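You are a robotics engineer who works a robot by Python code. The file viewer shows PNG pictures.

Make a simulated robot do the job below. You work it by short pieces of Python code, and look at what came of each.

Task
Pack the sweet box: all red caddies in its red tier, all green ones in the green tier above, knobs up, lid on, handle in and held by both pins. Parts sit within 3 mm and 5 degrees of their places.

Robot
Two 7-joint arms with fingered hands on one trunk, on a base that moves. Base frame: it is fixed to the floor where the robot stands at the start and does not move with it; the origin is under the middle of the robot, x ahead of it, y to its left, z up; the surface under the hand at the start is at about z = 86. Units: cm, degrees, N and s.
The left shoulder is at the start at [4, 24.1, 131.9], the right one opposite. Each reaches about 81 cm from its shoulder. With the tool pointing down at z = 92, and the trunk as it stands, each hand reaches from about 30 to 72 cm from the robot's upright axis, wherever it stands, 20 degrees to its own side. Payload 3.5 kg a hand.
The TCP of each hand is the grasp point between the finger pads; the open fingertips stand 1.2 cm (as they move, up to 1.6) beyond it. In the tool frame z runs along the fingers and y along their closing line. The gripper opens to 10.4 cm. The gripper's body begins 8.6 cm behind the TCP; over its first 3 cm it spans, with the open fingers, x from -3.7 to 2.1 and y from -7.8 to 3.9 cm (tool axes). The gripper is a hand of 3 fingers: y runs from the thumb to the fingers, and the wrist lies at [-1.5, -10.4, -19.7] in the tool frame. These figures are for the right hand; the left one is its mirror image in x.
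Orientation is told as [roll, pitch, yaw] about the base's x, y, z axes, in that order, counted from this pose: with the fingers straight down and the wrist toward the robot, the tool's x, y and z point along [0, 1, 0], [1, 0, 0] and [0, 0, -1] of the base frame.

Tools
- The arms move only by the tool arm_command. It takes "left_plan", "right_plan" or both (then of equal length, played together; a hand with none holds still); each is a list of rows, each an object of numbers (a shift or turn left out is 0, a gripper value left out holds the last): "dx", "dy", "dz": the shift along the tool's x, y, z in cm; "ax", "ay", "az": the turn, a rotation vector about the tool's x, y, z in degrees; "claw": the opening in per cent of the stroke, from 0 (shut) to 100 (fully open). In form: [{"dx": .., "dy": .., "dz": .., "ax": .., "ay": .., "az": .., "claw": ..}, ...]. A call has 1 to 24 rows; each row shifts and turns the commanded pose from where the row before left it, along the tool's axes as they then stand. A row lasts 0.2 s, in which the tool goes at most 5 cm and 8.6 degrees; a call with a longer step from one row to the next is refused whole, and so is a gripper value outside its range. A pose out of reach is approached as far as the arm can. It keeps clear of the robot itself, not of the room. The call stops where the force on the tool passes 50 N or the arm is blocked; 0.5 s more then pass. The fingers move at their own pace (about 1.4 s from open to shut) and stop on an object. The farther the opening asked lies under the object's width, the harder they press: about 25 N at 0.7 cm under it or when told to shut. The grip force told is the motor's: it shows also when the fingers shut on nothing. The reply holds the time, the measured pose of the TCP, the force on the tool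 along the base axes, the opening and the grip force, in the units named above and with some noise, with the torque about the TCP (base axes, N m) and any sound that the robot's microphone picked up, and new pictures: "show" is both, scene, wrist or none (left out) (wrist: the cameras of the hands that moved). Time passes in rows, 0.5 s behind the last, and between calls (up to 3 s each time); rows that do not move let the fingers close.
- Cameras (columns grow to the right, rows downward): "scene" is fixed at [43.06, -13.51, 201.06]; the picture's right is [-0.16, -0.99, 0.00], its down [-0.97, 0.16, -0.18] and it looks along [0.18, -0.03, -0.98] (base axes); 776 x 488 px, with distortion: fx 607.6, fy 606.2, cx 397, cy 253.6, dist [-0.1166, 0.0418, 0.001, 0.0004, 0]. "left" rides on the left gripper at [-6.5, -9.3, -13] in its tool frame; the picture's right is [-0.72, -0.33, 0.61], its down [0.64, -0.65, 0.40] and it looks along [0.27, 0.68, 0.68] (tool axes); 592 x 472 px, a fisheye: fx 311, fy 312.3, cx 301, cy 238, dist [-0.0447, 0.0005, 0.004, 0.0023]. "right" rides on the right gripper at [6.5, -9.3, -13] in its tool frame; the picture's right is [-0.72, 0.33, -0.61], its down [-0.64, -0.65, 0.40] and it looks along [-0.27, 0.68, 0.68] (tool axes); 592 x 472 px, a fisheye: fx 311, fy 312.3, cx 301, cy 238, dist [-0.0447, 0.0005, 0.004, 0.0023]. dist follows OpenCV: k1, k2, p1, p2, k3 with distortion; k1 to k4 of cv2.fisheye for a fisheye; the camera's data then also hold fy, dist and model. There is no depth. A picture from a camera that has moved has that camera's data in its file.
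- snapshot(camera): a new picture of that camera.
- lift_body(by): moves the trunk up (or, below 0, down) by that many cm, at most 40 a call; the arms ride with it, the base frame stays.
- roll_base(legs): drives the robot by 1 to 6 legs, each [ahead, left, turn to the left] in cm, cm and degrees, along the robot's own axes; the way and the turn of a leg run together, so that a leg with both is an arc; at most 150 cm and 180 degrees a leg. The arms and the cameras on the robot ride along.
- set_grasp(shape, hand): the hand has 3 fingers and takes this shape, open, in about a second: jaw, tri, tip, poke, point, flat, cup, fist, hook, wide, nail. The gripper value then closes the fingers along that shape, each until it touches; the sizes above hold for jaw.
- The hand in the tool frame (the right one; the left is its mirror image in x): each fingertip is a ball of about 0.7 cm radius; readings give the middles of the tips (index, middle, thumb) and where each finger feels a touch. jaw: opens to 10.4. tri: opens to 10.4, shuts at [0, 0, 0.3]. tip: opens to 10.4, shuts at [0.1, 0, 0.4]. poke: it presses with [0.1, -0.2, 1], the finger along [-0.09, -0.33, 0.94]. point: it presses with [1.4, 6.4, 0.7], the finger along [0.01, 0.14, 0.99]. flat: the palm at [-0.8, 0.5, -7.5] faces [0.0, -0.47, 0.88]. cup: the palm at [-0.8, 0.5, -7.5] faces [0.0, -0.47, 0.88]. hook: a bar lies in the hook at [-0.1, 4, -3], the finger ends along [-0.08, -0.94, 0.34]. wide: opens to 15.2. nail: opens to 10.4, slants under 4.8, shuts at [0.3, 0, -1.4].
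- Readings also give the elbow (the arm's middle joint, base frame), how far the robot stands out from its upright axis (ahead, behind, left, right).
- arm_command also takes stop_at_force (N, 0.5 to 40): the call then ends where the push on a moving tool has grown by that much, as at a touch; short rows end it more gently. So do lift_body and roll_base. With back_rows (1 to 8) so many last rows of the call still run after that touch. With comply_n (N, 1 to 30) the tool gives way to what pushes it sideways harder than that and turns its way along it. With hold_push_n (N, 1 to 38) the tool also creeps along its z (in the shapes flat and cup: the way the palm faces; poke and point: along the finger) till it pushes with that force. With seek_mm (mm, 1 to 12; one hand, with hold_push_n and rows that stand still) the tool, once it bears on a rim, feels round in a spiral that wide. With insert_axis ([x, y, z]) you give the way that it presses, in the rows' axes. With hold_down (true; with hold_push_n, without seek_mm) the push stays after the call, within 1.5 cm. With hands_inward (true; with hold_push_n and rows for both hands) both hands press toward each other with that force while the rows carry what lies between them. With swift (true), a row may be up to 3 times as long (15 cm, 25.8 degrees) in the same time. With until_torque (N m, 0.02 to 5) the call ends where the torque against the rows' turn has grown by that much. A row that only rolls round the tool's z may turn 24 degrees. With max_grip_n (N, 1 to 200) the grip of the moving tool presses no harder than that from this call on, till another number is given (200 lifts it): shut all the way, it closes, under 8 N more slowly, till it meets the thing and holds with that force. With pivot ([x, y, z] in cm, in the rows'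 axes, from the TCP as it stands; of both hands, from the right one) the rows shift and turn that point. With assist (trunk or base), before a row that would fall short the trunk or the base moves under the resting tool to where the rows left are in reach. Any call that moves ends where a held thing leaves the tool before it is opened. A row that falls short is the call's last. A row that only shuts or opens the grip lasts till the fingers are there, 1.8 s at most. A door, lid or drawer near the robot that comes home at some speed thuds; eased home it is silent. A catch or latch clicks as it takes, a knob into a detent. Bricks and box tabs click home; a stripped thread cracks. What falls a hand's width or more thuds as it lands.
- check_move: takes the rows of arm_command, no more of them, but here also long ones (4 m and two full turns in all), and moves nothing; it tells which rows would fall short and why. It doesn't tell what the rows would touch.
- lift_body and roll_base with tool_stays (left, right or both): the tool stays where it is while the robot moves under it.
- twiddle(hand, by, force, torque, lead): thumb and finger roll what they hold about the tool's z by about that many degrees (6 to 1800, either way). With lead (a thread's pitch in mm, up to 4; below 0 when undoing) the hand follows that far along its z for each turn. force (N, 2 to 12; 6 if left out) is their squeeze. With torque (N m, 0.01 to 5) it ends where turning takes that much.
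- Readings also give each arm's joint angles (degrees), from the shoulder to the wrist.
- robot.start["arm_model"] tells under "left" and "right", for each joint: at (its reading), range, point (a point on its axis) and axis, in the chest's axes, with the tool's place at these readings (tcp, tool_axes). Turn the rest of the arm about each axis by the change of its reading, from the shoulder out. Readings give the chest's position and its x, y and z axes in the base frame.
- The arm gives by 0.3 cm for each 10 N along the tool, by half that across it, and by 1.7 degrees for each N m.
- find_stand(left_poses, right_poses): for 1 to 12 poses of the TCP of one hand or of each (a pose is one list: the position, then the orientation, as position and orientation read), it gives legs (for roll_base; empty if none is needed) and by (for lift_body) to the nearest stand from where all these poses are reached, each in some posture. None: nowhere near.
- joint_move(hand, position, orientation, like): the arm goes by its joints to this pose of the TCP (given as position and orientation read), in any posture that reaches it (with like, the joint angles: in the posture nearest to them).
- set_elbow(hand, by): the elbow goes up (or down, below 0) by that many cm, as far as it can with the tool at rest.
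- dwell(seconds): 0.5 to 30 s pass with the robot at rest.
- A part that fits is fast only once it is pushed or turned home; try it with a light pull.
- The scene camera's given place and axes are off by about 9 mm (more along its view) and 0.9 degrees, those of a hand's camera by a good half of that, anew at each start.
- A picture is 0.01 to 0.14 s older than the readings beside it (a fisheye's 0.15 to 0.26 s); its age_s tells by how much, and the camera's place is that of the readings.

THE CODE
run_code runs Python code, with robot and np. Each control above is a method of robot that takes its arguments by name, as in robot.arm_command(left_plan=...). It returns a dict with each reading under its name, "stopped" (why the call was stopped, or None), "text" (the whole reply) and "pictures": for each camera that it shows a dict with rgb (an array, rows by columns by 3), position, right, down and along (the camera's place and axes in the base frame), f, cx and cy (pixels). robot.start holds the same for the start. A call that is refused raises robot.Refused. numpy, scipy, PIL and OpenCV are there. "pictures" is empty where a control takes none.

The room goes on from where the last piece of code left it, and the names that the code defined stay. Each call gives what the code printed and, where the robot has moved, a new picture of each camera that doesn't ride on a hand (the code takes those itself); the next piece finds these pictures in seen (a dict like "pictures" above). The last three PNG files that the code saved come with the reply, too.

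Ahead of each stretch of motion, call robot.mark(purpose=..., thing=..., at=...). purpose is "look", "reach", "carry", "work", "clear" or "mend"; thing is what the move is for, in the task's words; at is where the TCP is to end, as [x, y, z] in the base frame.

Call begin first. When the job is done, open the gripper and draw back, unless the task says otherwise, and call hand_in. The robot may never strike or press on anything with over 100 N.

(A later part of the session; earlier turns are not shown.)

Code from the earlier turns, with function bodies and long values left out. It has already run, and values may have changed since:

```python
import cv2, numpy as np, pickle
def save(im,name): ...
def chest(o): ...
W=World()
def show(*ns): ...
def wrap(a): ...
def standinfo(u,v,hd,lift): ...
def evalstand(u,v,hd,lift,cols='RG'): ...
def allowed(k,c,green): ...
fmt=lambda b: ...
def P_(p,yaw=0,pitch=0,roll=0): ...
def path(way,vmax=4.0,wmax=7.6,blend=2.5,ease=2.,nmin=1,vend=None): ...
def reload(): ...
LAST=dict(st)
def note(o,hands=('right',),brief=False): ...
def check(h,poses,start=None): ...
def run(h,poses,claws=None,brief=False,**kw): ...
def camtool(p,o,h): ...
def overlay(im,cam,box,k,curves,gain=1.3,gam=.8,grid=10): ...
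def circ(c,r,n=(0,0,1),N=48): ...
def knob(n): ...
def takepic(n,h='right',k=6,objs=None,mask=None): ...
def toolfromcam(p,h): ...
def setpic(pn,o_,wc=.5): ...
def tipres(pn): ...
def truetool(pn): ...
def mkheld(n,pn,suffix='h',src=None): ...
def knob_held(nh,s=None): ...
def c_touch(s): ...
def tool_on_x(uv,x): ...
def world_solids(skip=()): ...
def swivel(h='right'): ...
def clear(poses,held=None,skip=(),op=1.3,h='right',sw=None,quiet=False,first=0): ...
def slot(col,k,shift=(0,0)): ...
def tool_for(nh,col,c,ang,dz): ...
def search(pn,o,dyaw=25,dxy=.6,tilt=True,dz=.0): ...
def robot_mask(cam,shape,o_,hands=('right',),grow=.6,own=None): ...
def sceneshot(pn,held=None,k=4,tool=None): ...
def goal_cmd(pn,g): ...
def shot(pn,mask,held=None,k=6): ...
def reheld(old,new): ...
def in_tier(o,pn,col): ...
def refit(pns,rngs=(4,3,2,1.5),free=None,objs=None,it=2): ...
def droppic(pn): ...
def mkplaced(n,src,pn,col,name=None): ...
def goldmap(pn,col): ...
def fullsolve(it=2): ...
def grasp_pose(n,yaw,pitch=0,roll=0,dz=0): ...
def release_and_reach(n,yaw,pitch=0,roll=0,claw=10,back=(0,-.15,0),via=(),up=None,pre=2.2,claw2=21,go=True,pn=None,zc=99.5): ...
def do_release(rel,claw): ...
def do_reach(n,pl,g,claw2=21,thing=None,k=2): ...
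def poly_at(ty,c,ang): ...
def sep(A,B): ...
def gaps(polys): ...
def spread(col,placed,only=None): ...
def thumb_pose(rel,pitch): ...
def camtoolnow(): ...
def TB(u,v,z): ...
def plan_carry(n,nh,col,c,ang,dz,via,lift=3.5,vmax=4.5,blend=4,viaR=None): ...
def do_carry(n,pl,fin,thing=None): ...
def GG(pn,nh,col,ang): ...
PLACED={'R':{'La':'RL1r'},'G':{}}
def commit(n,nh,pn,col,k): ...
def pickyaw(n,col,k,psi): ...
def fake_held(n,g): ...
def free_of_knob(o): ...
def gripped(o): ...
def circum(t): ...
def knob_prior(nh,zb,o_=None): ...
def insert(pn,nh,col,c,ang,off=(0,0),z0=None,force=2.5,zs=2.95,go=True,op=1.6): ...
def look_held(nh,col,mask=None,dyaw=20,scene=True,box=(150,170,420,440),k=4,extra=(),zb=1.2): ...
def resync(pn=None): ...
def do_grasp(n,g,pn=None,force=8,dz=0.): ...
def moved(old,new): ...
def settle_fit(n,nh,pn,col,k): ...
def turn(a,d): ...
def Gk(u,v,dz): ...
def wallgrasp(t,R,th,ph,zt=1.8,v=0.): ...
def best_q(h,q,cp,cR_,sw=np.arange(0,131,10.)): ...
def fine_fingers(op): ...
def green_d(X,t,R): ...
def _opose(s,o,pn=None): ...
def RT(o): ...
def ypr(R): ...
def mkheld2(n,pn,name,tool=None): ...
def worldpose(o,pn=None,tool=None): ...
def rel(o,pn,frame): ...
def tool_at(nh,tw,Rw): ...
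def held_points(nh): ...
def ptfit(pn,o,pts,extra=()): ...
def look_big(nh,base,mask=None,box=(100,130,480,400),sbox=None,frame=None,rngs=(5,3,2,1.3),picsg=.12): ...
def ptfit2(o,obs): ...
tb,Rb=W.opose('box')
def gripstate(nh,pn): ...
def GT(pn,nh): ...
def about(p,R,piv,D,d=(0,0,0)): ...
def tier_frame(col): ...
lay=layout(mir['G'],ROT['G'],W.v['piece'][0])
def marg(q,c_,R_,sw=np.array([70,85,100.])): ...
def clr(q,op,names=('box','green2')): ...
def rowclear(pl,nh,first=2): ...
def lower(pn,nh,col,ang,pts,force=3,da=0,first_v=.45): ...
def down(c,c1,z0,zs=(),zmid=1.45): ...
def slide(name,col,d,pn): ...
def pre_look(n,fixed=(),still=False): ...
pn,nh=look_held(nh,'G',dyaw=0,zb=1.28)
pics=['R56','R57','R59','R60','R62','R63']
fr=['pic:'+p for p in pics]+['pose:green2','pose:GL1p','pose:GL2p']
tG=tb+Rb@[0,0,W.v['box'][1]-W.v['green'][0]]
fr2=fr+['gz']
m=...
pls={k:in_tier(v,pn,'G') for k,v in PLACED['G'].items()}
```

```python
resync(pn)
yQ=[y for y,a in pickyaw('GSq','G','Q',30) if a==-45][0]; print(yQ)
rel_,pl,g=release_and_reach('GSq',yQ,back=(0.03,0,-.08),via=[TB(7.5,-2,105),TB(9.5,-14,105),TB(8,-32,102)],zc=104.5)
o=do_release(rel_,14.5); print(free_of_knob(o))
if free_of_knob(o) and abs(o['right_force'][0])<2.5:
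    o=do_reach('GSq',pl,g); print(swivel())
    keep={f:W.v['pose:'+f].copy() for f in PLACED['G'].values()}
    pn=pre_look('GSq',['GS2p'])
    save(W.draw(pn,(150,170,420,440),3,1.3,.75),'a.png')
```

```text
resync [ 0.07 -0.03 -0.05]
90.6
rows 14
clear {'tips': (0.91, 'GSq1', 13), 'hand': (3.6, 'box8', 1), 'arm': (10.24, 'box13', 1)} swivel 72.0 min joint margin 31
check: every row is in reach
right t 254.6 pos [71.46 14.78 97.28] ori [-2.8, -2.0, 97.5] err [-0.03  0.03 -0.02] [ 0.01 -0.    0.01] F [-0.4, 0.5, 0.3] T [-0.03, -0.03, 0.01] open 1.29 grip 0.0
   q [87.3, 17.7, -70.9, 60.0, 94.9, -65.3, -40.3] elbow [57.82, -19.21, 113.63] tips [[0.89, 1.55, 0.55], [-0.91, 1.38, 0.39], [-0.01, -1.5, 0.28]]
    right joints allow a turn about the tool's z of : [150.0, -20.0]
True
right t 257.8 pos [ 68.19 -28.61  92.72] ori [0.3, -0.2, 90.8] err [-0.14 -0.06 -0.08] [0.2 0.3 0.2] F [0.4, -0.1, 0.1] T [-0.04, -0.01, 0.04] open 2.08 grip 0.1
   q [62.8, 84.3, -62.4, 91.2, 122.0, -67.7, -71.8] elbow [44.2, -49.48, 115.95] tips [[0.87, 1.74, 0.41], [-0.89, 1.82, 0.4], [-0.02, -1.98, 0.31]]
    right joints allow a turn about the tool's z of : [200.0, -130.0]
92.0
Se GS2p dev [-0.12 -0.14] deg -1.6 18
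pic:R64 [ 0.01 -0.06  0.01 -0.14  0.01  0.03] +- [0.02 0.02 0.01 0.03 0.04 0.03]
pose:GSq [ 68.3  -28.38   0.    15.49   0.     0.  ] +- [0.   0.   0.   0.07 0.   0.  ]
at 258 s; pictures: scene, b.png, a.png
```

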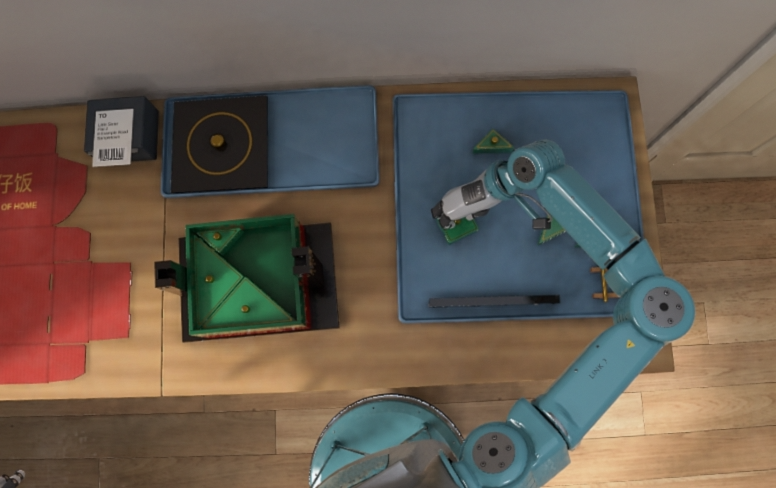

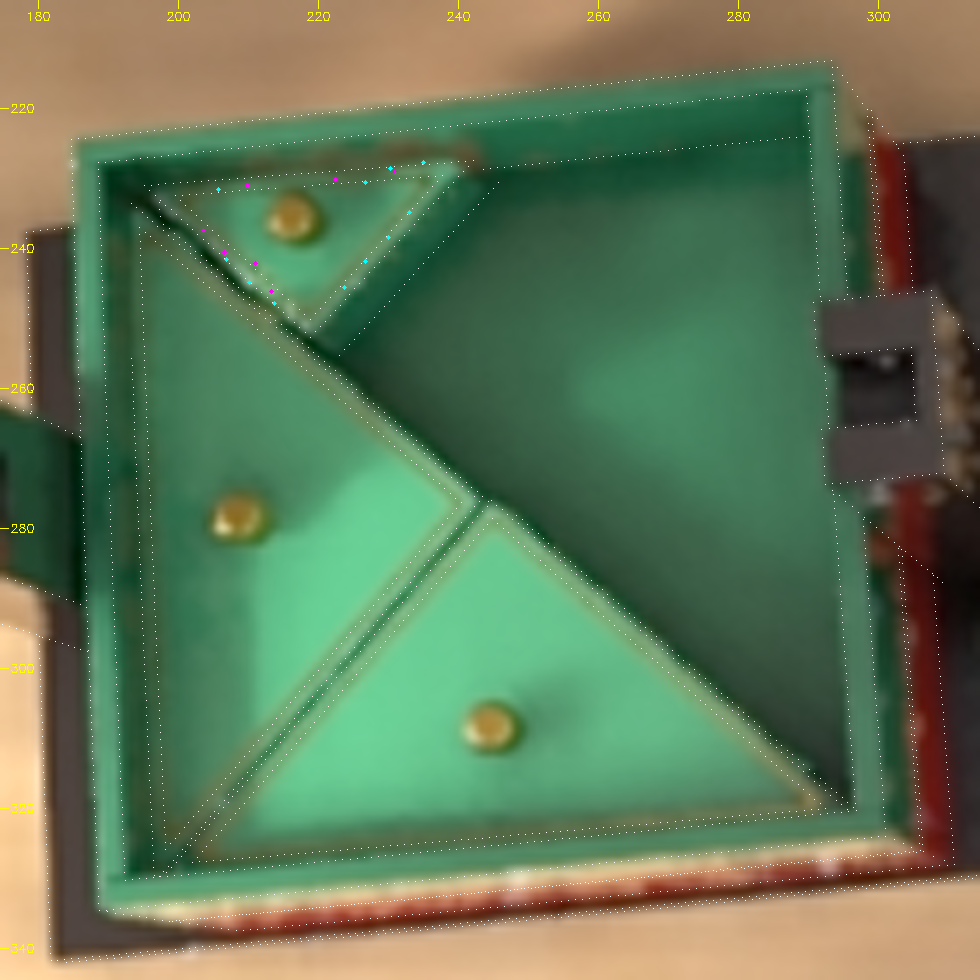

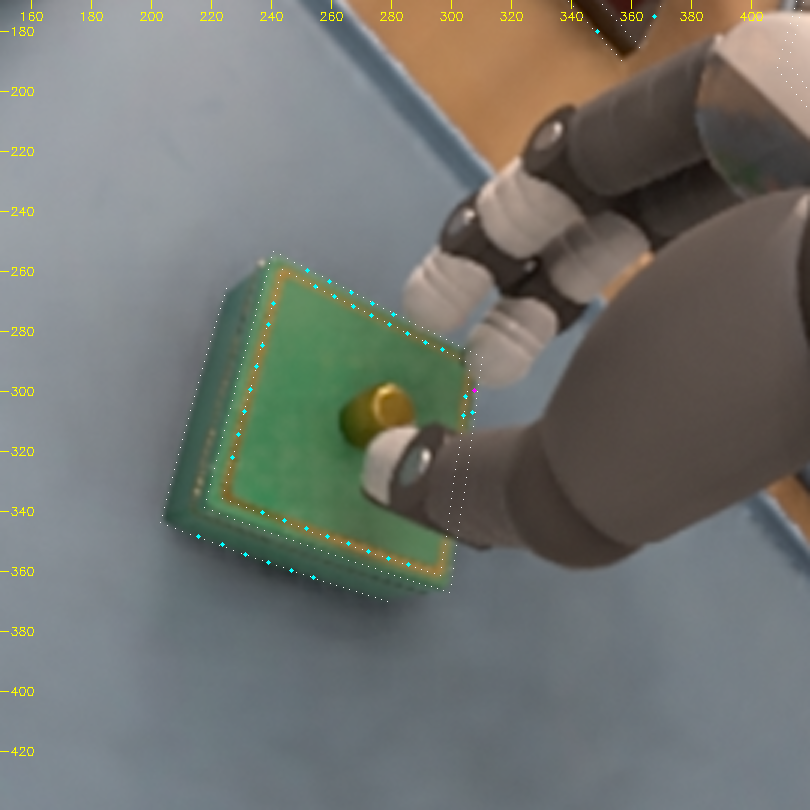

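```python
o=do_grasp('GSq',g,pn); print(gripped(o))
nh='GSqh'; cQ=slot('G','Q')[0]; aQ=-45
pl,hov=plan_carry('GSq',nh,'G',cQ+[-.4,-.9],aQ,5.3,[TB(9,-31,102.5),TB(10.5,-13,105),TB(6,-3,105)],lift=4.5)
m=rowclear(pl,nh); c=check('right',pl)
if m>1.5 and gripped(o) and 'every row' in c['text']:
    o=do_carry('GSq',pl,tool_for(nh,'G',cQ,aQ,0)[0]); print(swivel())
    pn,nh=look_held(nh,'G',dyaw=15,extra=['pose:GS2p'])
    print(in_tier('GS2p',pn,'G')[:2])
```

```text
resync [-0.15 -0.05 -0.07]
right t 260.2 pos [ 68.47 -28.55  90.61] ori [0.2, -0.2, 90.4] err [0.14 0.   0.01] [ 0.2  0.2 -0.2] F [0.3, -1.0, 0.0] T [0.02, 0.02, -0.01] open 0.65 grip 6.3
   q [60.7, 83.4, -63.3, 90.1, 122.0, -65.0, -73.4] elbow [44.71, -49.3, 115.73] tips [[0.95, 1.27, 0.44], [-0.83, 1.05, 0.35], [-0.03, -0.98, 0.33]]
    left_mean force : [-0.1, -0.04, 0.15]
    right_mean force : [0.14, -0.2, 0.31]
    right_touch : [[0.53, 0.77, 0.39], [-0.55, 0.71, 0.33], [0.05, -0.36, 0.26]]
    right joints allow a turn about the tool's z of : [200.0, -130.0]
True
rows 13 hover [ 67.68   9.82 102.48] [ 0.    0.   25.82]
clear {'tips': (3.57, 'box12', 9), 'hand': (3.78, 'box12', 9), 'held': (0.79, 'green21', 12), 'arm': (12.97, 'box11', 12)} swivel 96.0 min joint margin 20
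check: every row is in reach
[(7.58, 'table'), (10.05, 'GS10'), (10.15, 'GS10'), (9.2, 'box10'), (6.44, 'box10'), (3.26, 'green22'), (3.04, 'green21'), (2.5, 'box12'), (2.92, 'green21'), (1.54, 'green21'), (0.79, 'green21')]
check: every row is in reach
right t 263.3 pos [ 68.     9.57 102.42] ori [0.0, 0.3, 25.7] err [ 0.32 -0.25 -0.06] [-0.13  0.27 -0.12] F [-0.1, 0.2, -0.9] T [0.0, 0.0, 0.04] open 0.74 grip 8.1
   q [91.8, 26.1, -74.9, 99.3, 52.3, -88.0, 65.0] elbow [58.52, -23.61, 115.86] tips [[0.95, 1.27, 0.44], [-0.83, 1.05, 0.35], [-0.03, -0.98, 0.33]]
    right_touch : [[0.46, 0.83, 0.31], [-0.52, 0.68, 0.32], [0.0, -0.45, 0.33]]
    right joints allow a turn about the tool's z of : [110.0, -120.0]
right t 263.8 pos [ 68.01   9.56 102.45] ori [0.1, 0.3, 25.8] err [ 0.33 -0.26 -0.03] [-0.04  0.31 -0.02] F [0.5, 0.5, -0.8] T [0.02, -0.01, -0.01] open 0.74 grip 7.3
    left_mean force : [-0.34, -0.12, 0.24]
    right_mean force : [0.14, -0.35, -0.64]
    right_touch : [[0.54, 0.78, 0.24], [-0.56, 0.72, 0.29], [0.03, -0.45, 0.27]]
76.0
search (np.float64(2.92), array([ 0.09,  0.  , -0.05, -2.03, -0.13,  2.62]))
pic:R65 [-0.07 -0.08  0.16 -0.01  0.07 -0.01] +- [0.01 0.01 0.01 0.03 0.03 0.03]
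pose:GSqh65 [  0.13  -0.04  -3.9  -76.96  -1.77   2.07] +- [0.02 0.01 0.04 0.16 0.23 0.2 ]
in tier [ 4.49 -1.    5.14] -46.83 [-2.67  1.11] knob [0.07 0.26 0.46] n 57
(array([7.41, 4.47, 0.  ]), np.float64(88.04449145827026))
at 264 s; pictures: scene, a.png
```

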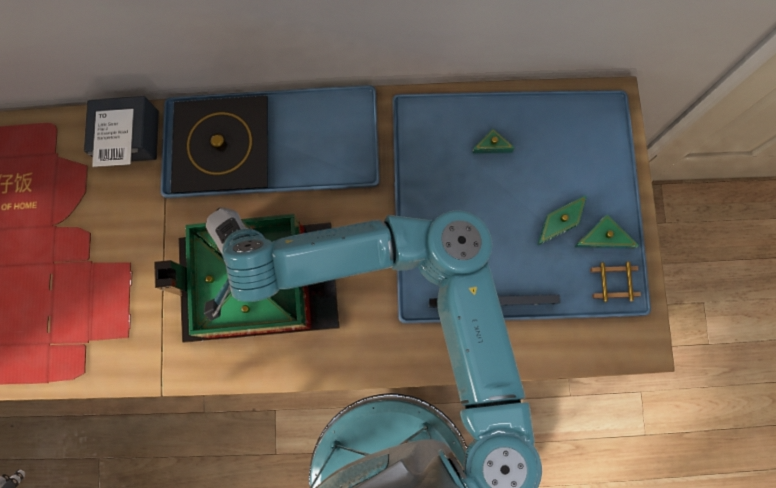

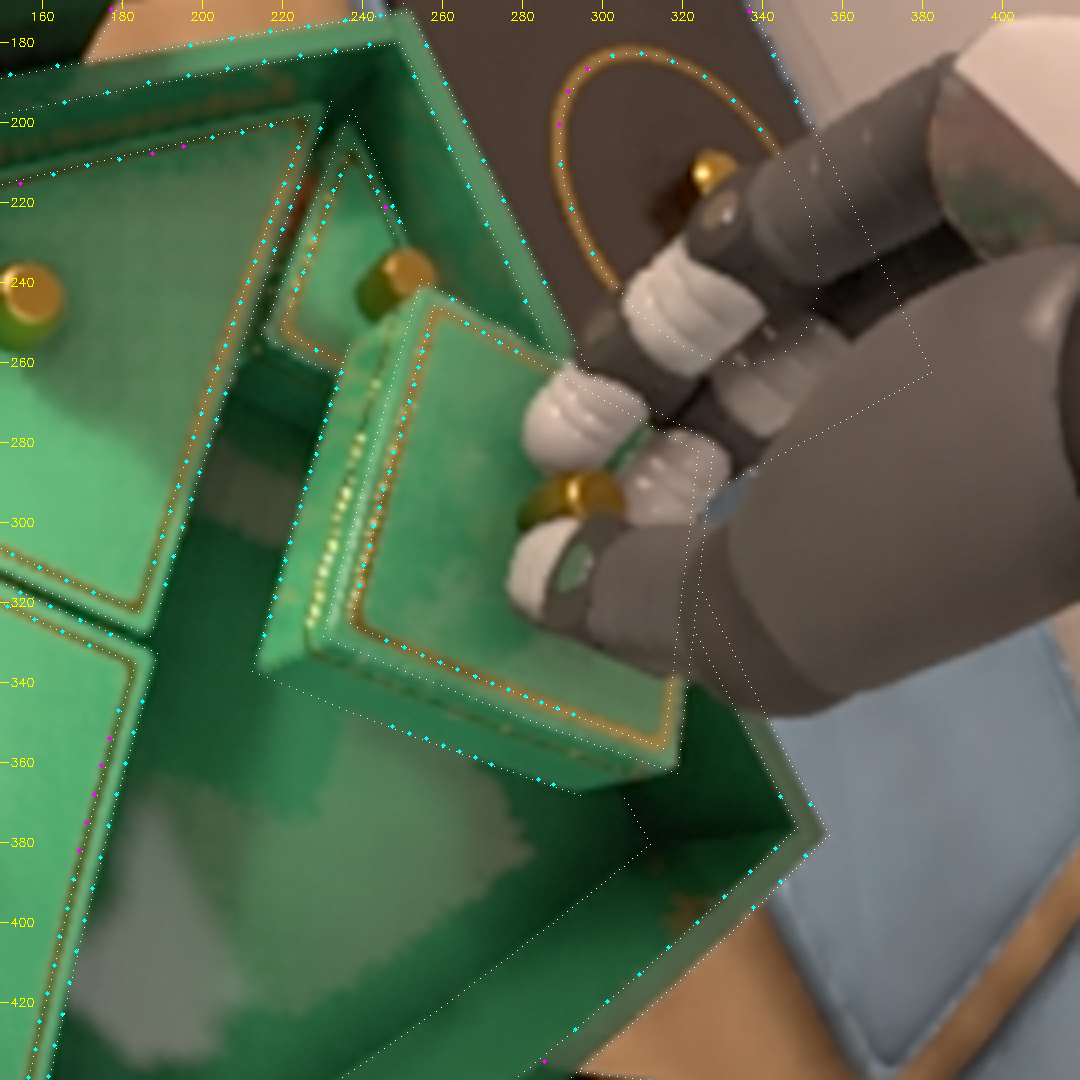

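```python
c=cQ+[0,0]; off=np.array([-.22,-.75])
o=lower(pn,nh,'G',aQ,[(*(c+off),4.7)]+[(*(c+off),z) for z in(4.2,3.7,3.2,2.7,2.2,1.7)]+[(*(c+off*f),z) for f,z in((.85,1.2),(.6,.78),(.35,.5),(.15,.38),(0,.3),(0,.17),(0,.05),(0,-.07),(0,-.19),(0,-.31),(0,-.43))])
pn,nh=look_held(nh,'G',dyaw=0,zb=1.33)
name=settle_fit('GSq',nh,pn,'G','Q')
```

```text
right t 268.3 pos [68.05 10.54 97.34] ori [1.9, -2.3, 27.4] err [ 0.36 -0.09  0.44] [ 0.13  0.07 -0.24] F [-0.1, 0.6, 0.7] T [0.02, -0.01, 0.0] open 0.66 grip 8.2
    right_touch : [[0.48, 0.79, 0.35], [-0.48, 0.74, 0.22], [0.07, -0.34, 0.27]]
    right joints allow a turn about the tool's z of : [110.0, -120.0]
    stopped in row 20 (right hand) : the force on the tool changed by as much as was asked; the commanded pose now lies on the row's line, as far along as the tool got
   STOPPED: stopped in row 20 (right hand): the force on the tool changed by as much as was asked; the commanded pose now lies on the row's line, as far along as the tool got
right t 268.8 pos [68.05 10.55 97.35] ori [1.9, -2.3, 27.4] err [0.   0.01 0.01] [0. 0. 0.] F [0.4, 0.6, 0.3] T [0.04, 0.03, 0.02] open 0.66 grip 8.3
    left_mean force : [-0.02, 0.26, -0.29]
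    right_mean force : [-0.03, 0.08, 0.52]
    right_touch : [[0.54, 0.83, 0.28], [-0.46, 0.71, 0.31], [-0.03, -0.42, 0.28]]
pic:R66 [-0.11 -0.23  0.07 -0.13 -0.06 -0.1 ] +- [0.01 0.01 0.   0.03 0.03 0.02]
pose:GSqh66 [  0.15  -0.16  -3.89 -77.5   -3.59   1.74] +- [0.06 0.05 0.07 0.3  0.9  0.59]
in tier [4.48 0.04 0.07] -45.77 [-1.18 -1.43] knob [0.05 0.26 0.46] n 30
GSqp (array([4.43, 0.1 , 0.  ]), np.float64(-45.60158571805413)) nominal (array([4.51, 0.  ]), [-135, -45, 45, 135]) 28
at 269 s; pictures: scene, a.png
```

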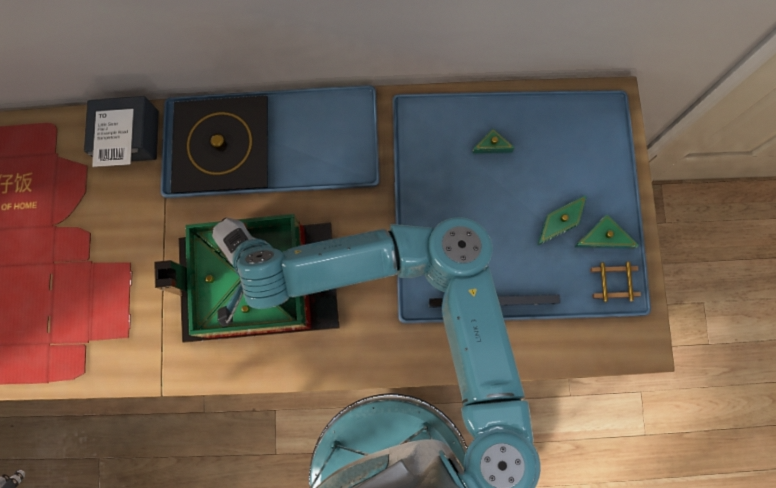

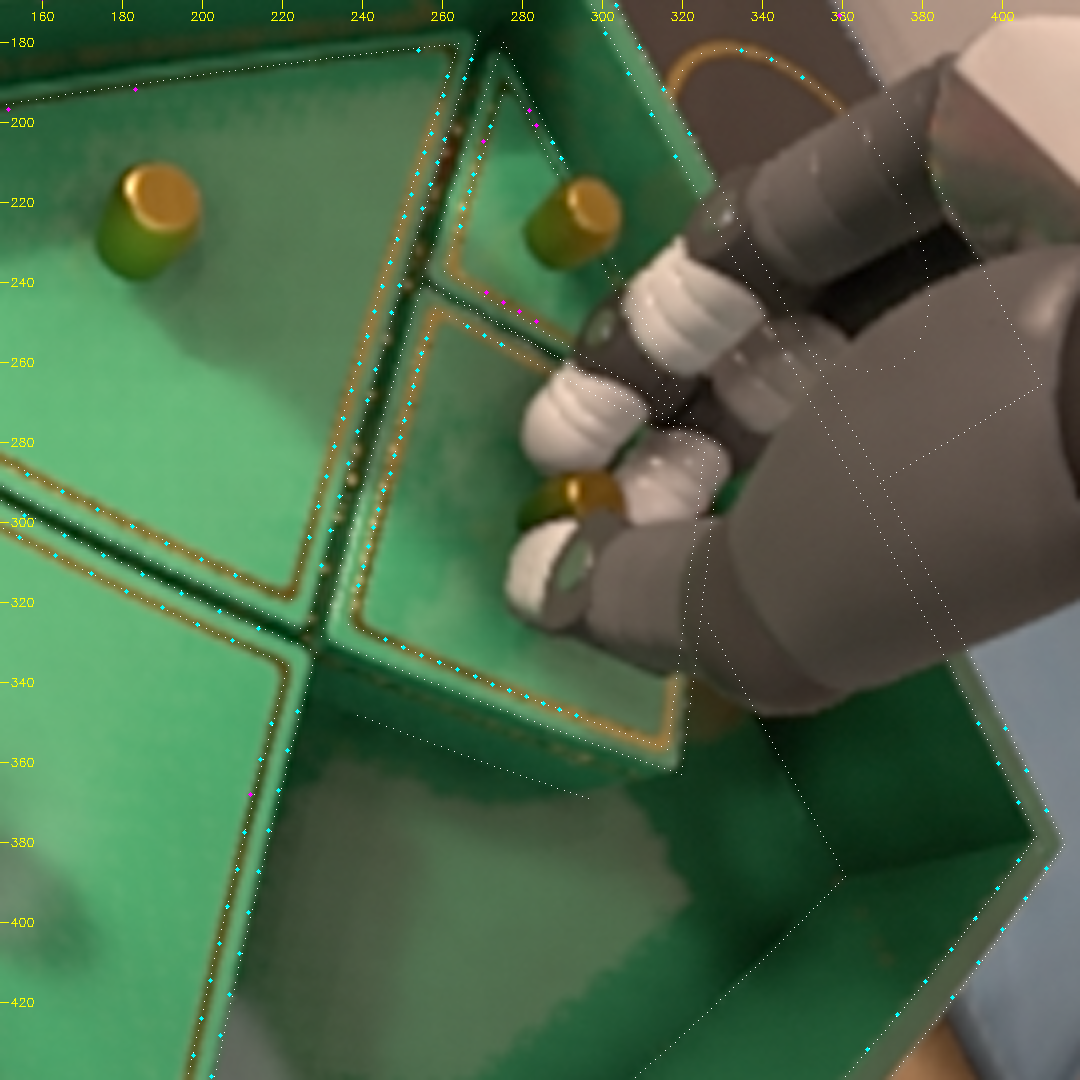

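```python
def joint(pics,objs,rngs=(2.5,1.5,1.2),free=()):
    fr=['pic:'+p for p in pics if p[0]!='S']+['pose:'+o_ for o_ in objs]+list(free)
    for k in [k for k in W.obs if k[1] in objs and k[0] not in pics]: del W.obs[k]
    for rng in rngs:
        for p in pics: W.measure(p,[o_ for o_ in W.pic[p]['objs'] if not W.obj[o_].get('hand')],rng=rng)
        m=W.solve(fr,it=2,keys=[k for k in W.obs if k[0] in pics and not W.obj[k[1]].get('hand')])
    for k,f in PLACED['G'].items():
        t,y,_=in_tier(f,None,'G'); c,a=slot('G',k); print(k,f,'dev',(t[:2]-c).round(2),np.linalg.norm(t[:2]-c).round(2),'deg',wrap(y-np.array(a))[np.argmin(abs(wrap(y-np.array(a))))].round(1),W.sd['pose:'+f][:2])
    return m
W.obj['GS2p']['fine']=True
for ps in(['R66'],['R65'],['R65','R66']): print(ps); joint(ps,['GL1p','GL2p','GS2p'])
save(W.draw('R66',(0,130,330,400),3.5,1.5,.75),'a.png')
```

```text
['R66']
La GL1p dev [-0.17  0.15] 0.22 deg 0.0 [0.01 0.01]
Lb GL2p dev [-0.06  0.03] 0.06 deg -0.6 [0.01 0.01]
Se GS2p dev [-0.02  0.05] 0.06 deg -0.5 [0.02 0.01]
Q GSqp dev [-0.08  0.1 ] 0.13 deg -0.6 [0.01 0.01]
['R65']
La GL1p dev [-0.14  0.14] 0.2 deg -0.1 [0.01 0.01]
Lb GL2p dev [-0.04  0.03] 0.05 deg -0.7 [0.01 0.01]
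Se GS2p dev [0.04 0.06] 0.07 deg -1.3 [0.03 0.02]
Q GSqp dev [-0.08  0.1 ] 0.13 deg -0.6 [0.01 0.01]
['R65', 'R66']
La GL1p dev [-0.15  0.14] 0.21 deg -0.0 [0.01 0.  ]
Lb GL2p dev [-0.05  0.03] 0.06 deg -0.6 [0.   0.01]
Se GS2p dev [0.   0.05] 0.05 deg -1.8 [0.02 0.01]
Q GSqp dev [-0.08  0.1 ] 0.13 deg -0.6 [0.01 0.01]
at 269 s; pictures: a.png
```

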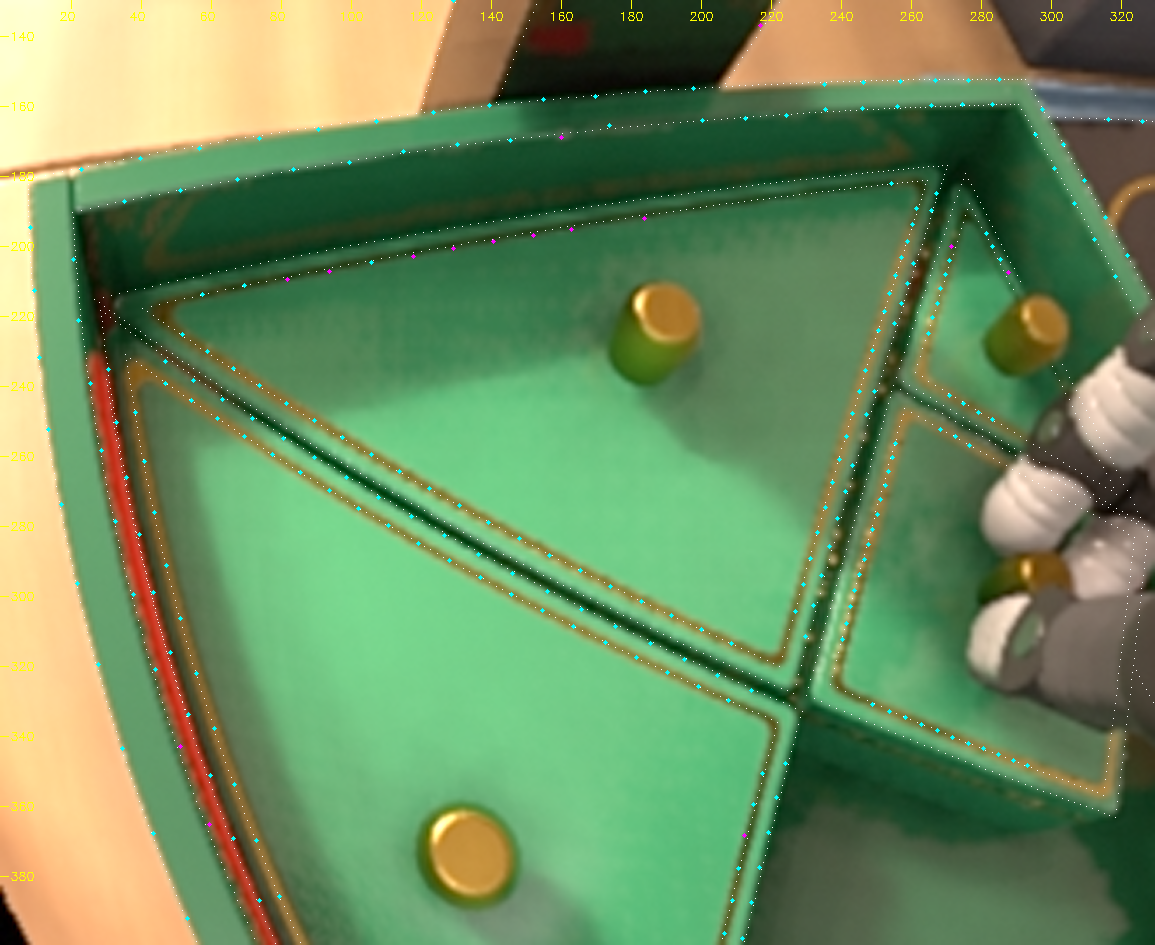

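```python
resync(pn)
ySc=pickyaw('GS1','G','Sc',72)[0][0]; print(ySc)
rel_,pl,g=release_and_reach('GS1',ySc,back=(0,0,-.08),via=[TB(7,-3,105),TB(12,-13,105),TB(19,-38,101)],zc=104.5)
o=do_release(rel_,18); print(free_of_knob(o))
if free_of_knob(o):
    o=do_reach('GS1',pl,g); print(swivel())
    pn=pre_look('GS1')
    save(W.draw(pn,(150,170,420,440),3,1.3,.75),'a.png')
```

```text
resync [-0.06  0.04 -0.06]
-26.3
rows 16
clear {'tips': (0.91, 'GS11', 15), 'hand': (4.14, 'GS11', 15), 'arm': (10.22, 'box13', 1)} swivel 76.0 min joint margin 25
check: every row is in reach
right t 270.1 pos [68.1  10.56 97.37] ori [1.9, -2.3, 27.4] err [ 0.11 -0.01  0.01] [-0.05  0.08 -0.02] F [-0.1, 0.2, -0.2] T [0.0, 0.0, -0.02] open 1.79 grip 0.0
   q [85.2, 27.2, -76.9, 101.0, 44.6, -81.2, 67.0] elbow [58.25, -24.18, 112.71] tips [[0.85, 1.58, 0.43], [-0.81, 1.64, 0.44], [-0.06, -1.77, 0.36]]
    right joints allow a turn about the tool's z of : [110.0, -120.0]
True
right t 273.7 pos [ 82.56 -38.29  92.91] ori [-0.1, 0.3, -26.4] err [-0.05  0.18  0.11] [ 0.04  0.31 -0.1 ] F [-0.7, 0.2, -0.2] T [0.0, 0.03, 0.04] open 2.15 grip 0.0
   q [75.8, 76.9, -72.4, 87.6, 51.7, -67.9, 66.6] elbow [47.5, -47.0, 115.33] tips [[0.79, 1.79, 0.44], [-0.78, 1.81, 0.47], [0.01, -1.91, 0.35]]
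    right joints allow a turn about the tool's z of : [90.0, -90.0]
90.0
pic:R67 [ 0.09 -0.04 -0.32  0.05  0.04 -0.06] +- [0.07 0.05 0.06 0.14 0.17 0.17]
pose:GS1 [ 82.78 -38.52   0.   -98.35   0.     0.  ] +- [0.   0.   0.   0.08 0.   0.  ]
at 274 s; pictures: scene, a.png
```

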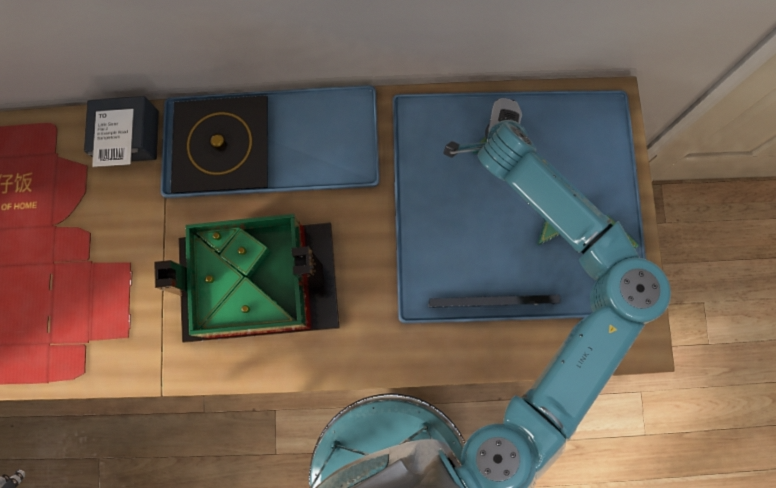

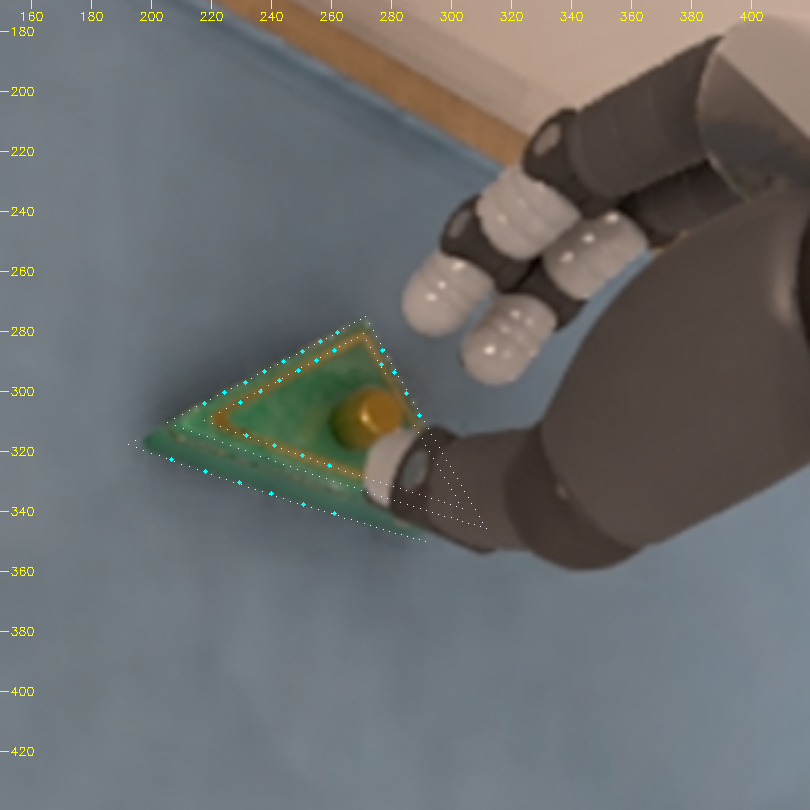

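```python
o=do_grasp('GS1',g,pn); print(gripped(o))
nh='GS1h'; cC,aC=slot('G','Sc'); aC=aC[0]
pl,hov=plan_carry('GS1',nh,'G',cC+[0,-.7],aC,4.6,[TB(18,-34,101.5),TB(12.5,-12,105),TB(6,-2,105),TB(1.5,-2.5,104.5)],lift=4.5)
m=rowclear(pl,nh); c=check('right',pl); b=clear(pl[2:],None,op=0,quiet=True)
if m>1.5 and gripped(o) and 'every row' in c['text'] and b['hand'][0]>1:
    o=do_carry('GS1',pl,tool_for(nh,'G',cC,aC,0)[0]); print(swivel())
    pn,nh=look_held(nh,'G',dyaw=15)
```

```text
resync [-0.03  0.2   0.23]
right t 276.3 pos [ 82.59 -38.55  90.49] ori [0.1, -0.1, -26.4] err [-0.02 -0.08 -0.11] [ 0.05 -0.13 -0.1 ] F [0.4, 0.2, 0.9] T [0.01, -0.01, 0.03] open 0.76 grip 8.1
   q [72.7, 76.4, -73.4, 86.4, 49.9, -64.0, 68.8] elbow [47.82, -47.08, 114.53] tips [[0.86, 1.01, 0.37], [-0.92, 0.94, 0.34], [0.02, -1.05, 0.25]]
    left_mean force : [0.52, 0.08, -0.01]
    right_mean force : [-0.07, 0.08, 0.3]
    right_touch : [[0.58, 0.64, 0.36], [-0.51, 0.59, 0.31], [-0.02, -0.51, 0.26]]
    right joints allow a turn about the tool's z of : [80.0, -90.0]
True
rows 16 hover [ 63.48   7.26 101.78] [ 0.    0.   67.76]
clear {'tips': (2.84, 'box11', 15), 'hand': (2.35, 'box11', 15), 'held': (2.06, 'GSqp0', 15), 'arm': (12.32, 'box11', 15)} swivel 92.0 min joint margin 37
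check: every row is in reach
[(6.5, 'table'), (8.27, 'table'), (10.01, 'table'), (11.23, 'table'), (10.88, 'GS2p0'), (8.89, 'GS2p0'), (7.17, 'GS2p0'), (4.33, 'green21'), (3.04, 'green22'), (3.07, 'green21'), (3.03, 'green21'), (3.25, 'GSqp1'), (2.34, 'GSqp1'), (2.06, 'GSqp0')]
check: every row is in reach
right t 280.0 pos [ 63.45   7.05 101.42] ori [-0.5, 0.1, 67.9] err [-0.03 -0.21 -0.36] [-0.28 -0.43  0.14] F [0.1, -0.7, 0.0] T [0.0, 0.01, -0.01] open 0.79 grip 7.9
   q [86.6, 38.4, -69.8, 108.3, 71.0, -70.6, 22.3] elbow [57.68, -30.34, 114.13] tips [[0.9, 0.92, 0.41], [-0.92, 0.94, 0.34], [0.09, -0.97, 0.2]]
    right_touch : [[0.54, 0.57, 0.25], [-0.53, 0.7, 0.32], [-0.03, -0.46, 0.24]]
    right joints allow a turn about the tool's z of : [170.0, -150.0]
right t 280.5 pos [ 63.48   7.03 101.42] ori [-0.4, 0.1, 67.8] err [ 0.   -0.23 -0.36] [-0.24 -0.33  0.04] F [0.4, -0.4, -0.1] T [0.0, 0.0, -0.02] open 0.79 grip 8.4
    left_mean force : [-0.07, 0.17, -0.27]
    right_mean force : [-0.24, -0.18, -0.56]
    right_touch : [[0.57, 0.57, 0.31], [-0.47, 0.77, 0.29], [-0.01, -0.43, 0.29]]
74.0
search (np.float64(1.47), array([ 0.25,  0.29, -0.08,  6.93, 10.9 , 12.84]))
pic:R68 [-0.2  -0.05  0.05  0.    0.05 -0.12] +- [0.01 0.01 0.01 0.03 0.02 0.02]
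pose:GS1h68 [ -0.35   0.73  -3.74 -69.09   8.79  10.79] +- [0.12 0.06 0.07 0.76 0.75 1.82]
in tier [-0.83 -4.16  4.27] 2.19 [-7.64 11.33] knob [0.2 0.3 0.4] n 14
at 280 s; pictures: scene, a.png
```

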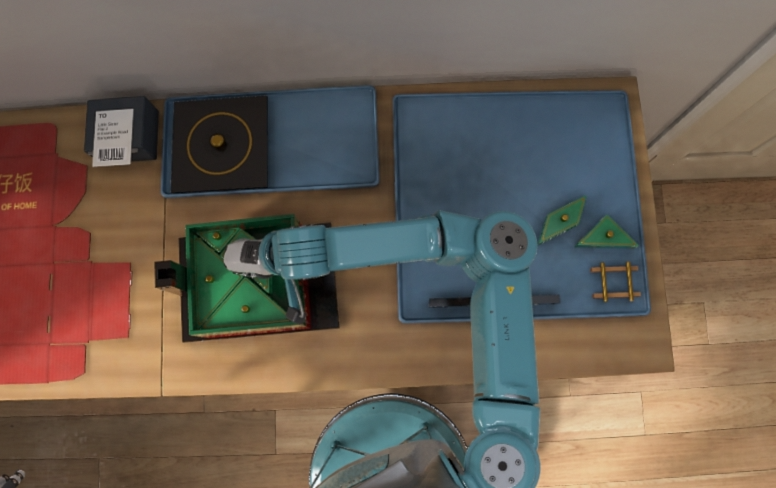

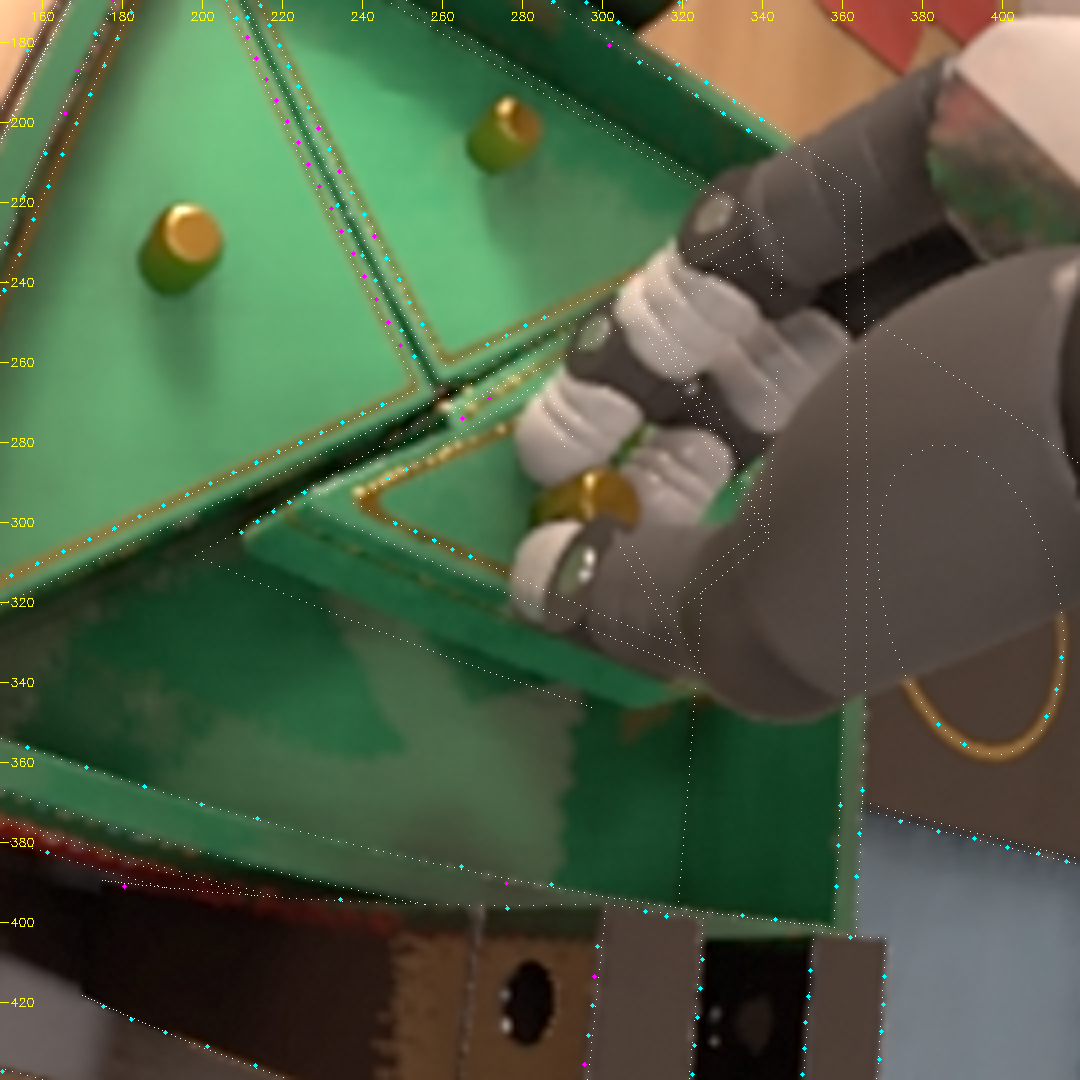

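```python
W.v['pose:'+nh]=W.v['pose:GS1h'].copy()
print(ptfit2(nh,{pn:[((-4.2,-1.37,2.54),(227,293)),((-4.2,-1.37,0),(210,304)),((4.2,-1.37,0),(309,346)),((4.2,-1.37,2.54),(324,342))]}))
W.sg['pose:'+nh][:]=[.5,.5,.2,5,3,3]
refit([pn],(2.5,1.5,1.2),free=['pose:'+nh],objs=[nh]); show('pose:'+nh); print(in_tier(nh,pn,'G'),knob_held(nh),len(W.obs[(pn,nh)]['e']))
save(W.draw(pn,(190,240,350,360),7,1.5,.75),'a.png')
```

```text
[-1.6  0.6  1.8 -0.5 -2.8  0.7  2.5 -0.8  0.6 -0.5 -1.  -0.3 -0.1 -0. ]
pose:GS1h68 [  0.33   0.04  -4.03 -75.29   2.3    1.03] +- [0.04 0.08 0.07 0.48 1.35 0.48]
(array([ 0.03, -3.73,  3.99]), np.float64(-3.2411072253772866), array([-0.43,  2.1 ])) [-0.09  0.39  0.59] 23
at 280 s; pictures: a.png
```

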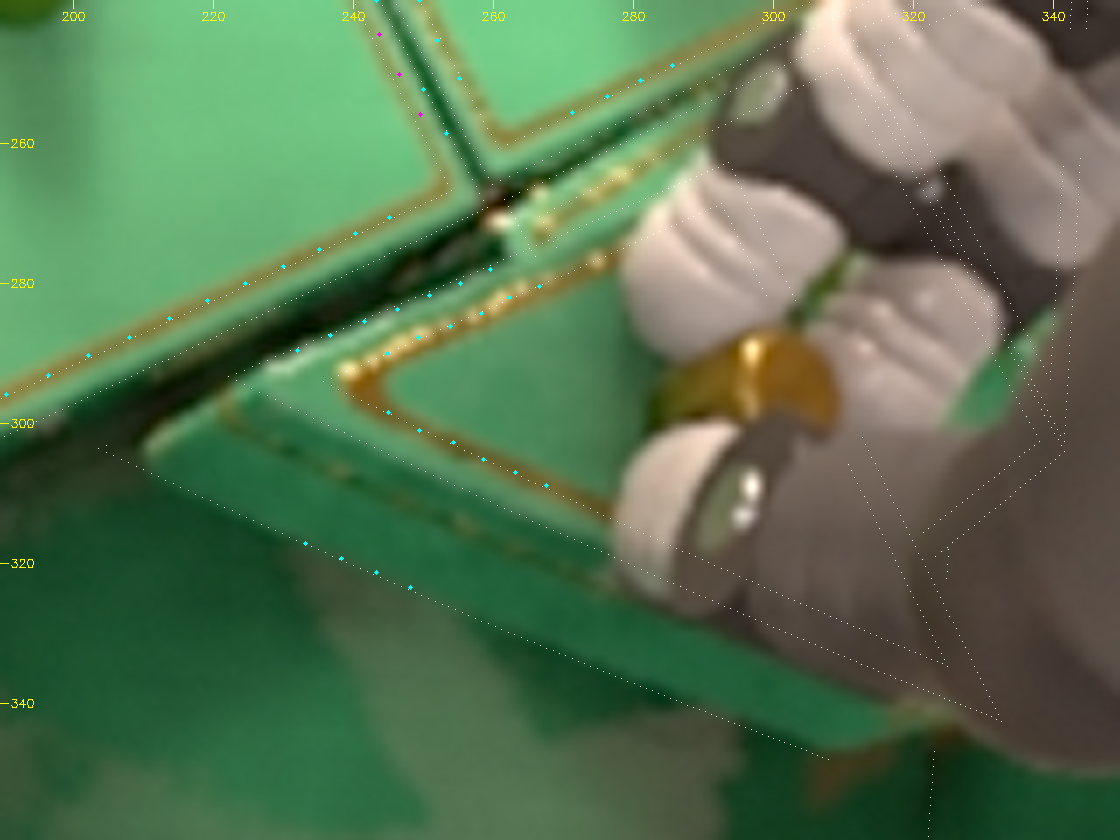

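```python
c=cC+[-.03,0.05]; off=np.array([0,-.75])
o=lower(pn,nh,'G',aC,[(*(c+off),3.6)]+[(*(c+off),z) for z in(3.1,2.6,2.1,1.6)]+[(*(c+off*f),z) for f,z in((.85,1.1),(.6,.7),(.35,.42),(.15,.28),(0,.18),(0,.05),(0,-.07),(0,-.19),(0,-.31),(0,-.43),(0,-.55),(0,-.67))],da=-.5)
pn,nh=look_held(nh,'G',dyaw=0,zb=1.25,box=(190,220,370,380),k=6)
name=settle_fit('GS1',nh,pn,'G','Sc')
```

```text
right t 284.7 pos [63.32  7.77 97.18] ori [-2.1, -0.7, 70.5] err [-0.02 -0.24  0.07] [-0.43 -0.09 -0.01] F [0.1, 0.2, 0.1] T [0.03, 0.02, -0.03] open 0.61 grip 7.9
    right_touch : [[0.53, 0.64, 0.28], [-0.69, 0.63, 0.36], [-0.02, -0.53, 0.29]]
    right joints allow a turn about the tool's z of : [160.0, -170.0]
    stopped in row 18 (right hand) : the force on the tool changed by as much as was asked; the commanded pose now lies on the row's line, as far along as the tool got
   STOPPED: stopped in row 18 (right hand): the force on the tool changed by as much as was asked; the commanded pose now lies on the row's line, as far along as the tool got
right t 285.2 pos [63.31  7.77 97.18] ori [-2.0, -0.7, 70.4] err [-0.01  0.    0.  ] [ 0.03  0.09 -0.1 ] F [-0.1, -0.5, 0.8] T [0.03, 0.0, 0.01] open 0.61 grip 7.9
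    left_mean force : [0.13, -0.2, 0.61]
    right_mean force : [0.18, -0.22, 1.2]
    right_touch : [[0.49, 0.57, 0.32], [-0.57, 0.61, 0.33], [0.07, -0.59, 0.36]]
pic:R69 [-0.03  0.05  0.01 -0.01  0.13 -0.02] +- [0.01 0.01 0.01 0.03 0.02 0.02]
pose:GS1h69 [  0.14   0.03  -3.84 -75.21   1.79   1.52] +- [0.16 0.12 0.07 0.77 2.09 2.61]
in tier [-0.15 -3.07 -0.07] -0.56 [-0.88 -0.13] knob [-0.08  0.23  0.4 ] n 11
GS1p (array([-0.17, -3.03,  0.  ]), np.float64(0.4525211112905593)) nominal (array([ 0., -3.]), [0]) 19
at 285 s; pictures: scene, a.png
```

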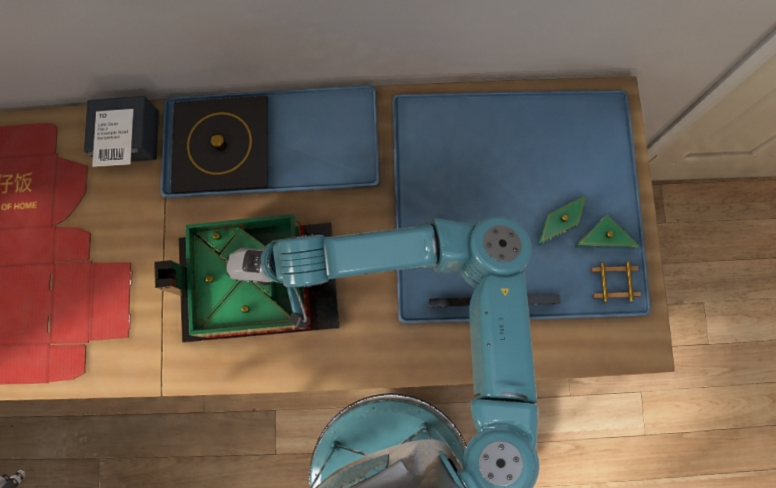

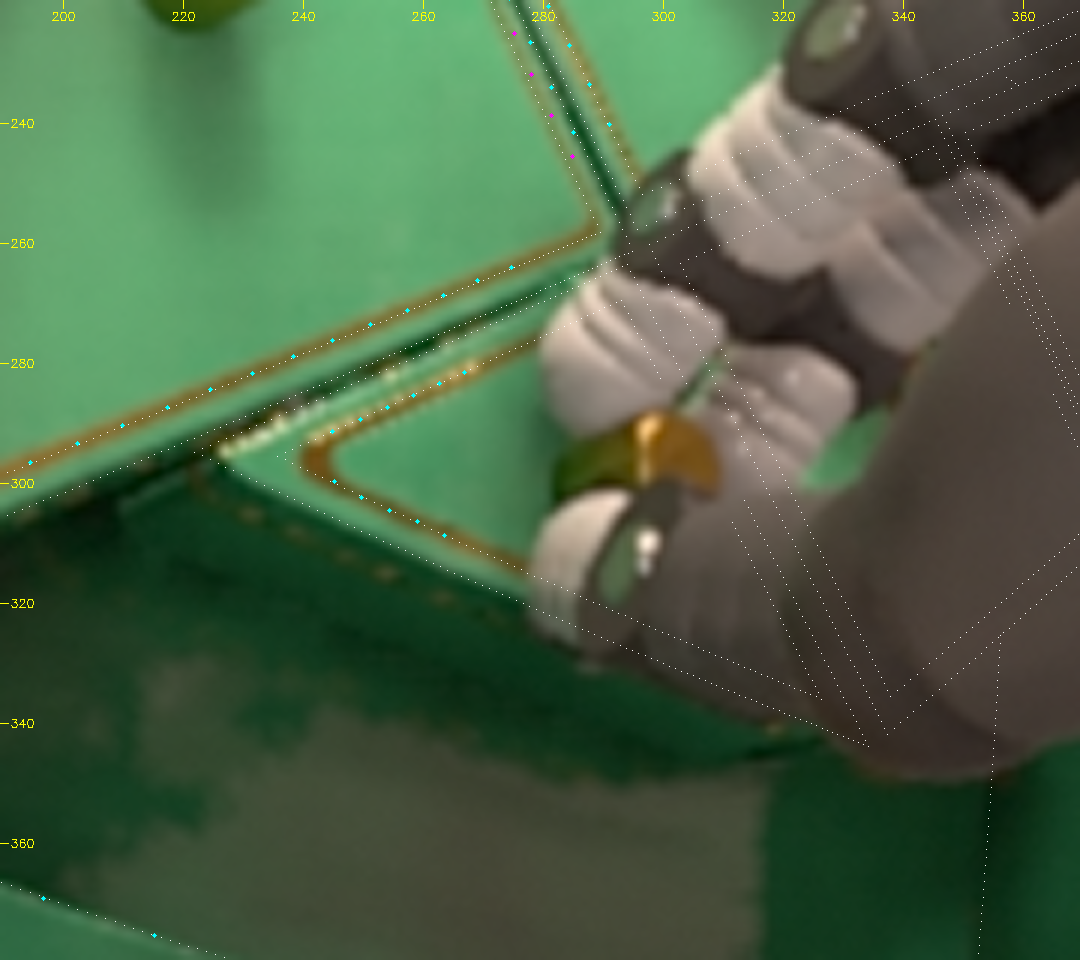

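```python
slide(name,'G',[.14,.08],pn)
cP,aP=slot('G','P'); aP=0
for psi in(10,15,20,25):
    for roll in(0,-3,-5):
        y=[yy for yy,a in pickyaw('GP','G','P',psi) if a==0][0]; g=grasp_pose('GP',y,0,roll); fake_held('GP',g)
        print(psi,y,roll,[np.min([clr(tool_for('GPh','G',cP,aP,dz),op) for dz in(0,2,4,6)],0).round(2) for op in(None,1.6)],marg(tool_for('GPh','G',cP,aP,5),*chest(LAST)).round(),marg(g,*chest(LAST)).round())
```

```text
resync [-0.07  0.12 -0.09]
right t 285.7 pos [63.45  7.93 97.13] ori [-2.0, -0.7, 70.5] err [ 0.03 -0.04  0.04] [0.04 0.01 0.08] F [-0.3, -0.9, 0.6] T [-0.05, 0.02, -0.02] open 0.61 grip 8.4
    right_touch : [[0.45, 0.6, 0.34], [-0.61, 0.59, 0.27], [-0.03, -0.66, 0.46]]
    right joints allow a turn about the tool's z of : [160.0, -160.0]
10 -63.5 0 [array([0.65, 0.69]), array([0.65, 0.88])] [-1.  9. 21.] [ 3. 13. 27.]
10 -63.5 -3 [array([1.1 , 0.69]), array([1.1 , 0.88])] [-4.  7. 18.] [-0.  9. 28.]
10 -63.5 -5 [array([1.41, 0.69]), array([1.41, 0.88])] [-5.  5. 16.] [-3.  6. 26.]
15 -58.5 0 [array([0.61, 0.73]), array([0.61, 0.72])] [ 2. 12. 24.] [ 6. 16. 26.]
15 -58.5 -3 [array([1.07, 0.74]), array([1.07, 0.81])] [-1. 10. 21.] [ 3. 13. 28.]
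15 -58.5 -5 [array([1.37, 0.74]), array([1.37, 0.85])] [-2.  8. 19.] [ 0. 10. 29.]
20 -53.5 0 [array([0.59, 0.65]), array([0.59, 0.51])] [ 5. 16. 23.] [ 9. 19. 26.]
20 -53.5 -3 [array([1.03, 0.73]), array([1.03, 0.59])] [ 3. 13. 24.] [ 6. 16. 27.]
20 -53.5 -5 [array([1.34, 0.79]), array([1.34, 0.64])] [ 1. 11. 23.] [ 4. 14. 27.]
25 -48.5 0 [array([0.57, 0.47]), array([0.57, 0.3 ])] [ 9. 20. 22.] [11. 21. 25.]
25 -48.5 -3 [array([1.  , 0.55]), array([1.  , 0.39])] [ 6. 17. 23.] [ 8. 18. 26.]
25 -48.5 -5 [array([1.29, 0.61]), array([1.29, 0.44])] [ 4. 15. 24.] [ 6. 17. 26.]
at 286 s; pictures: scene
```

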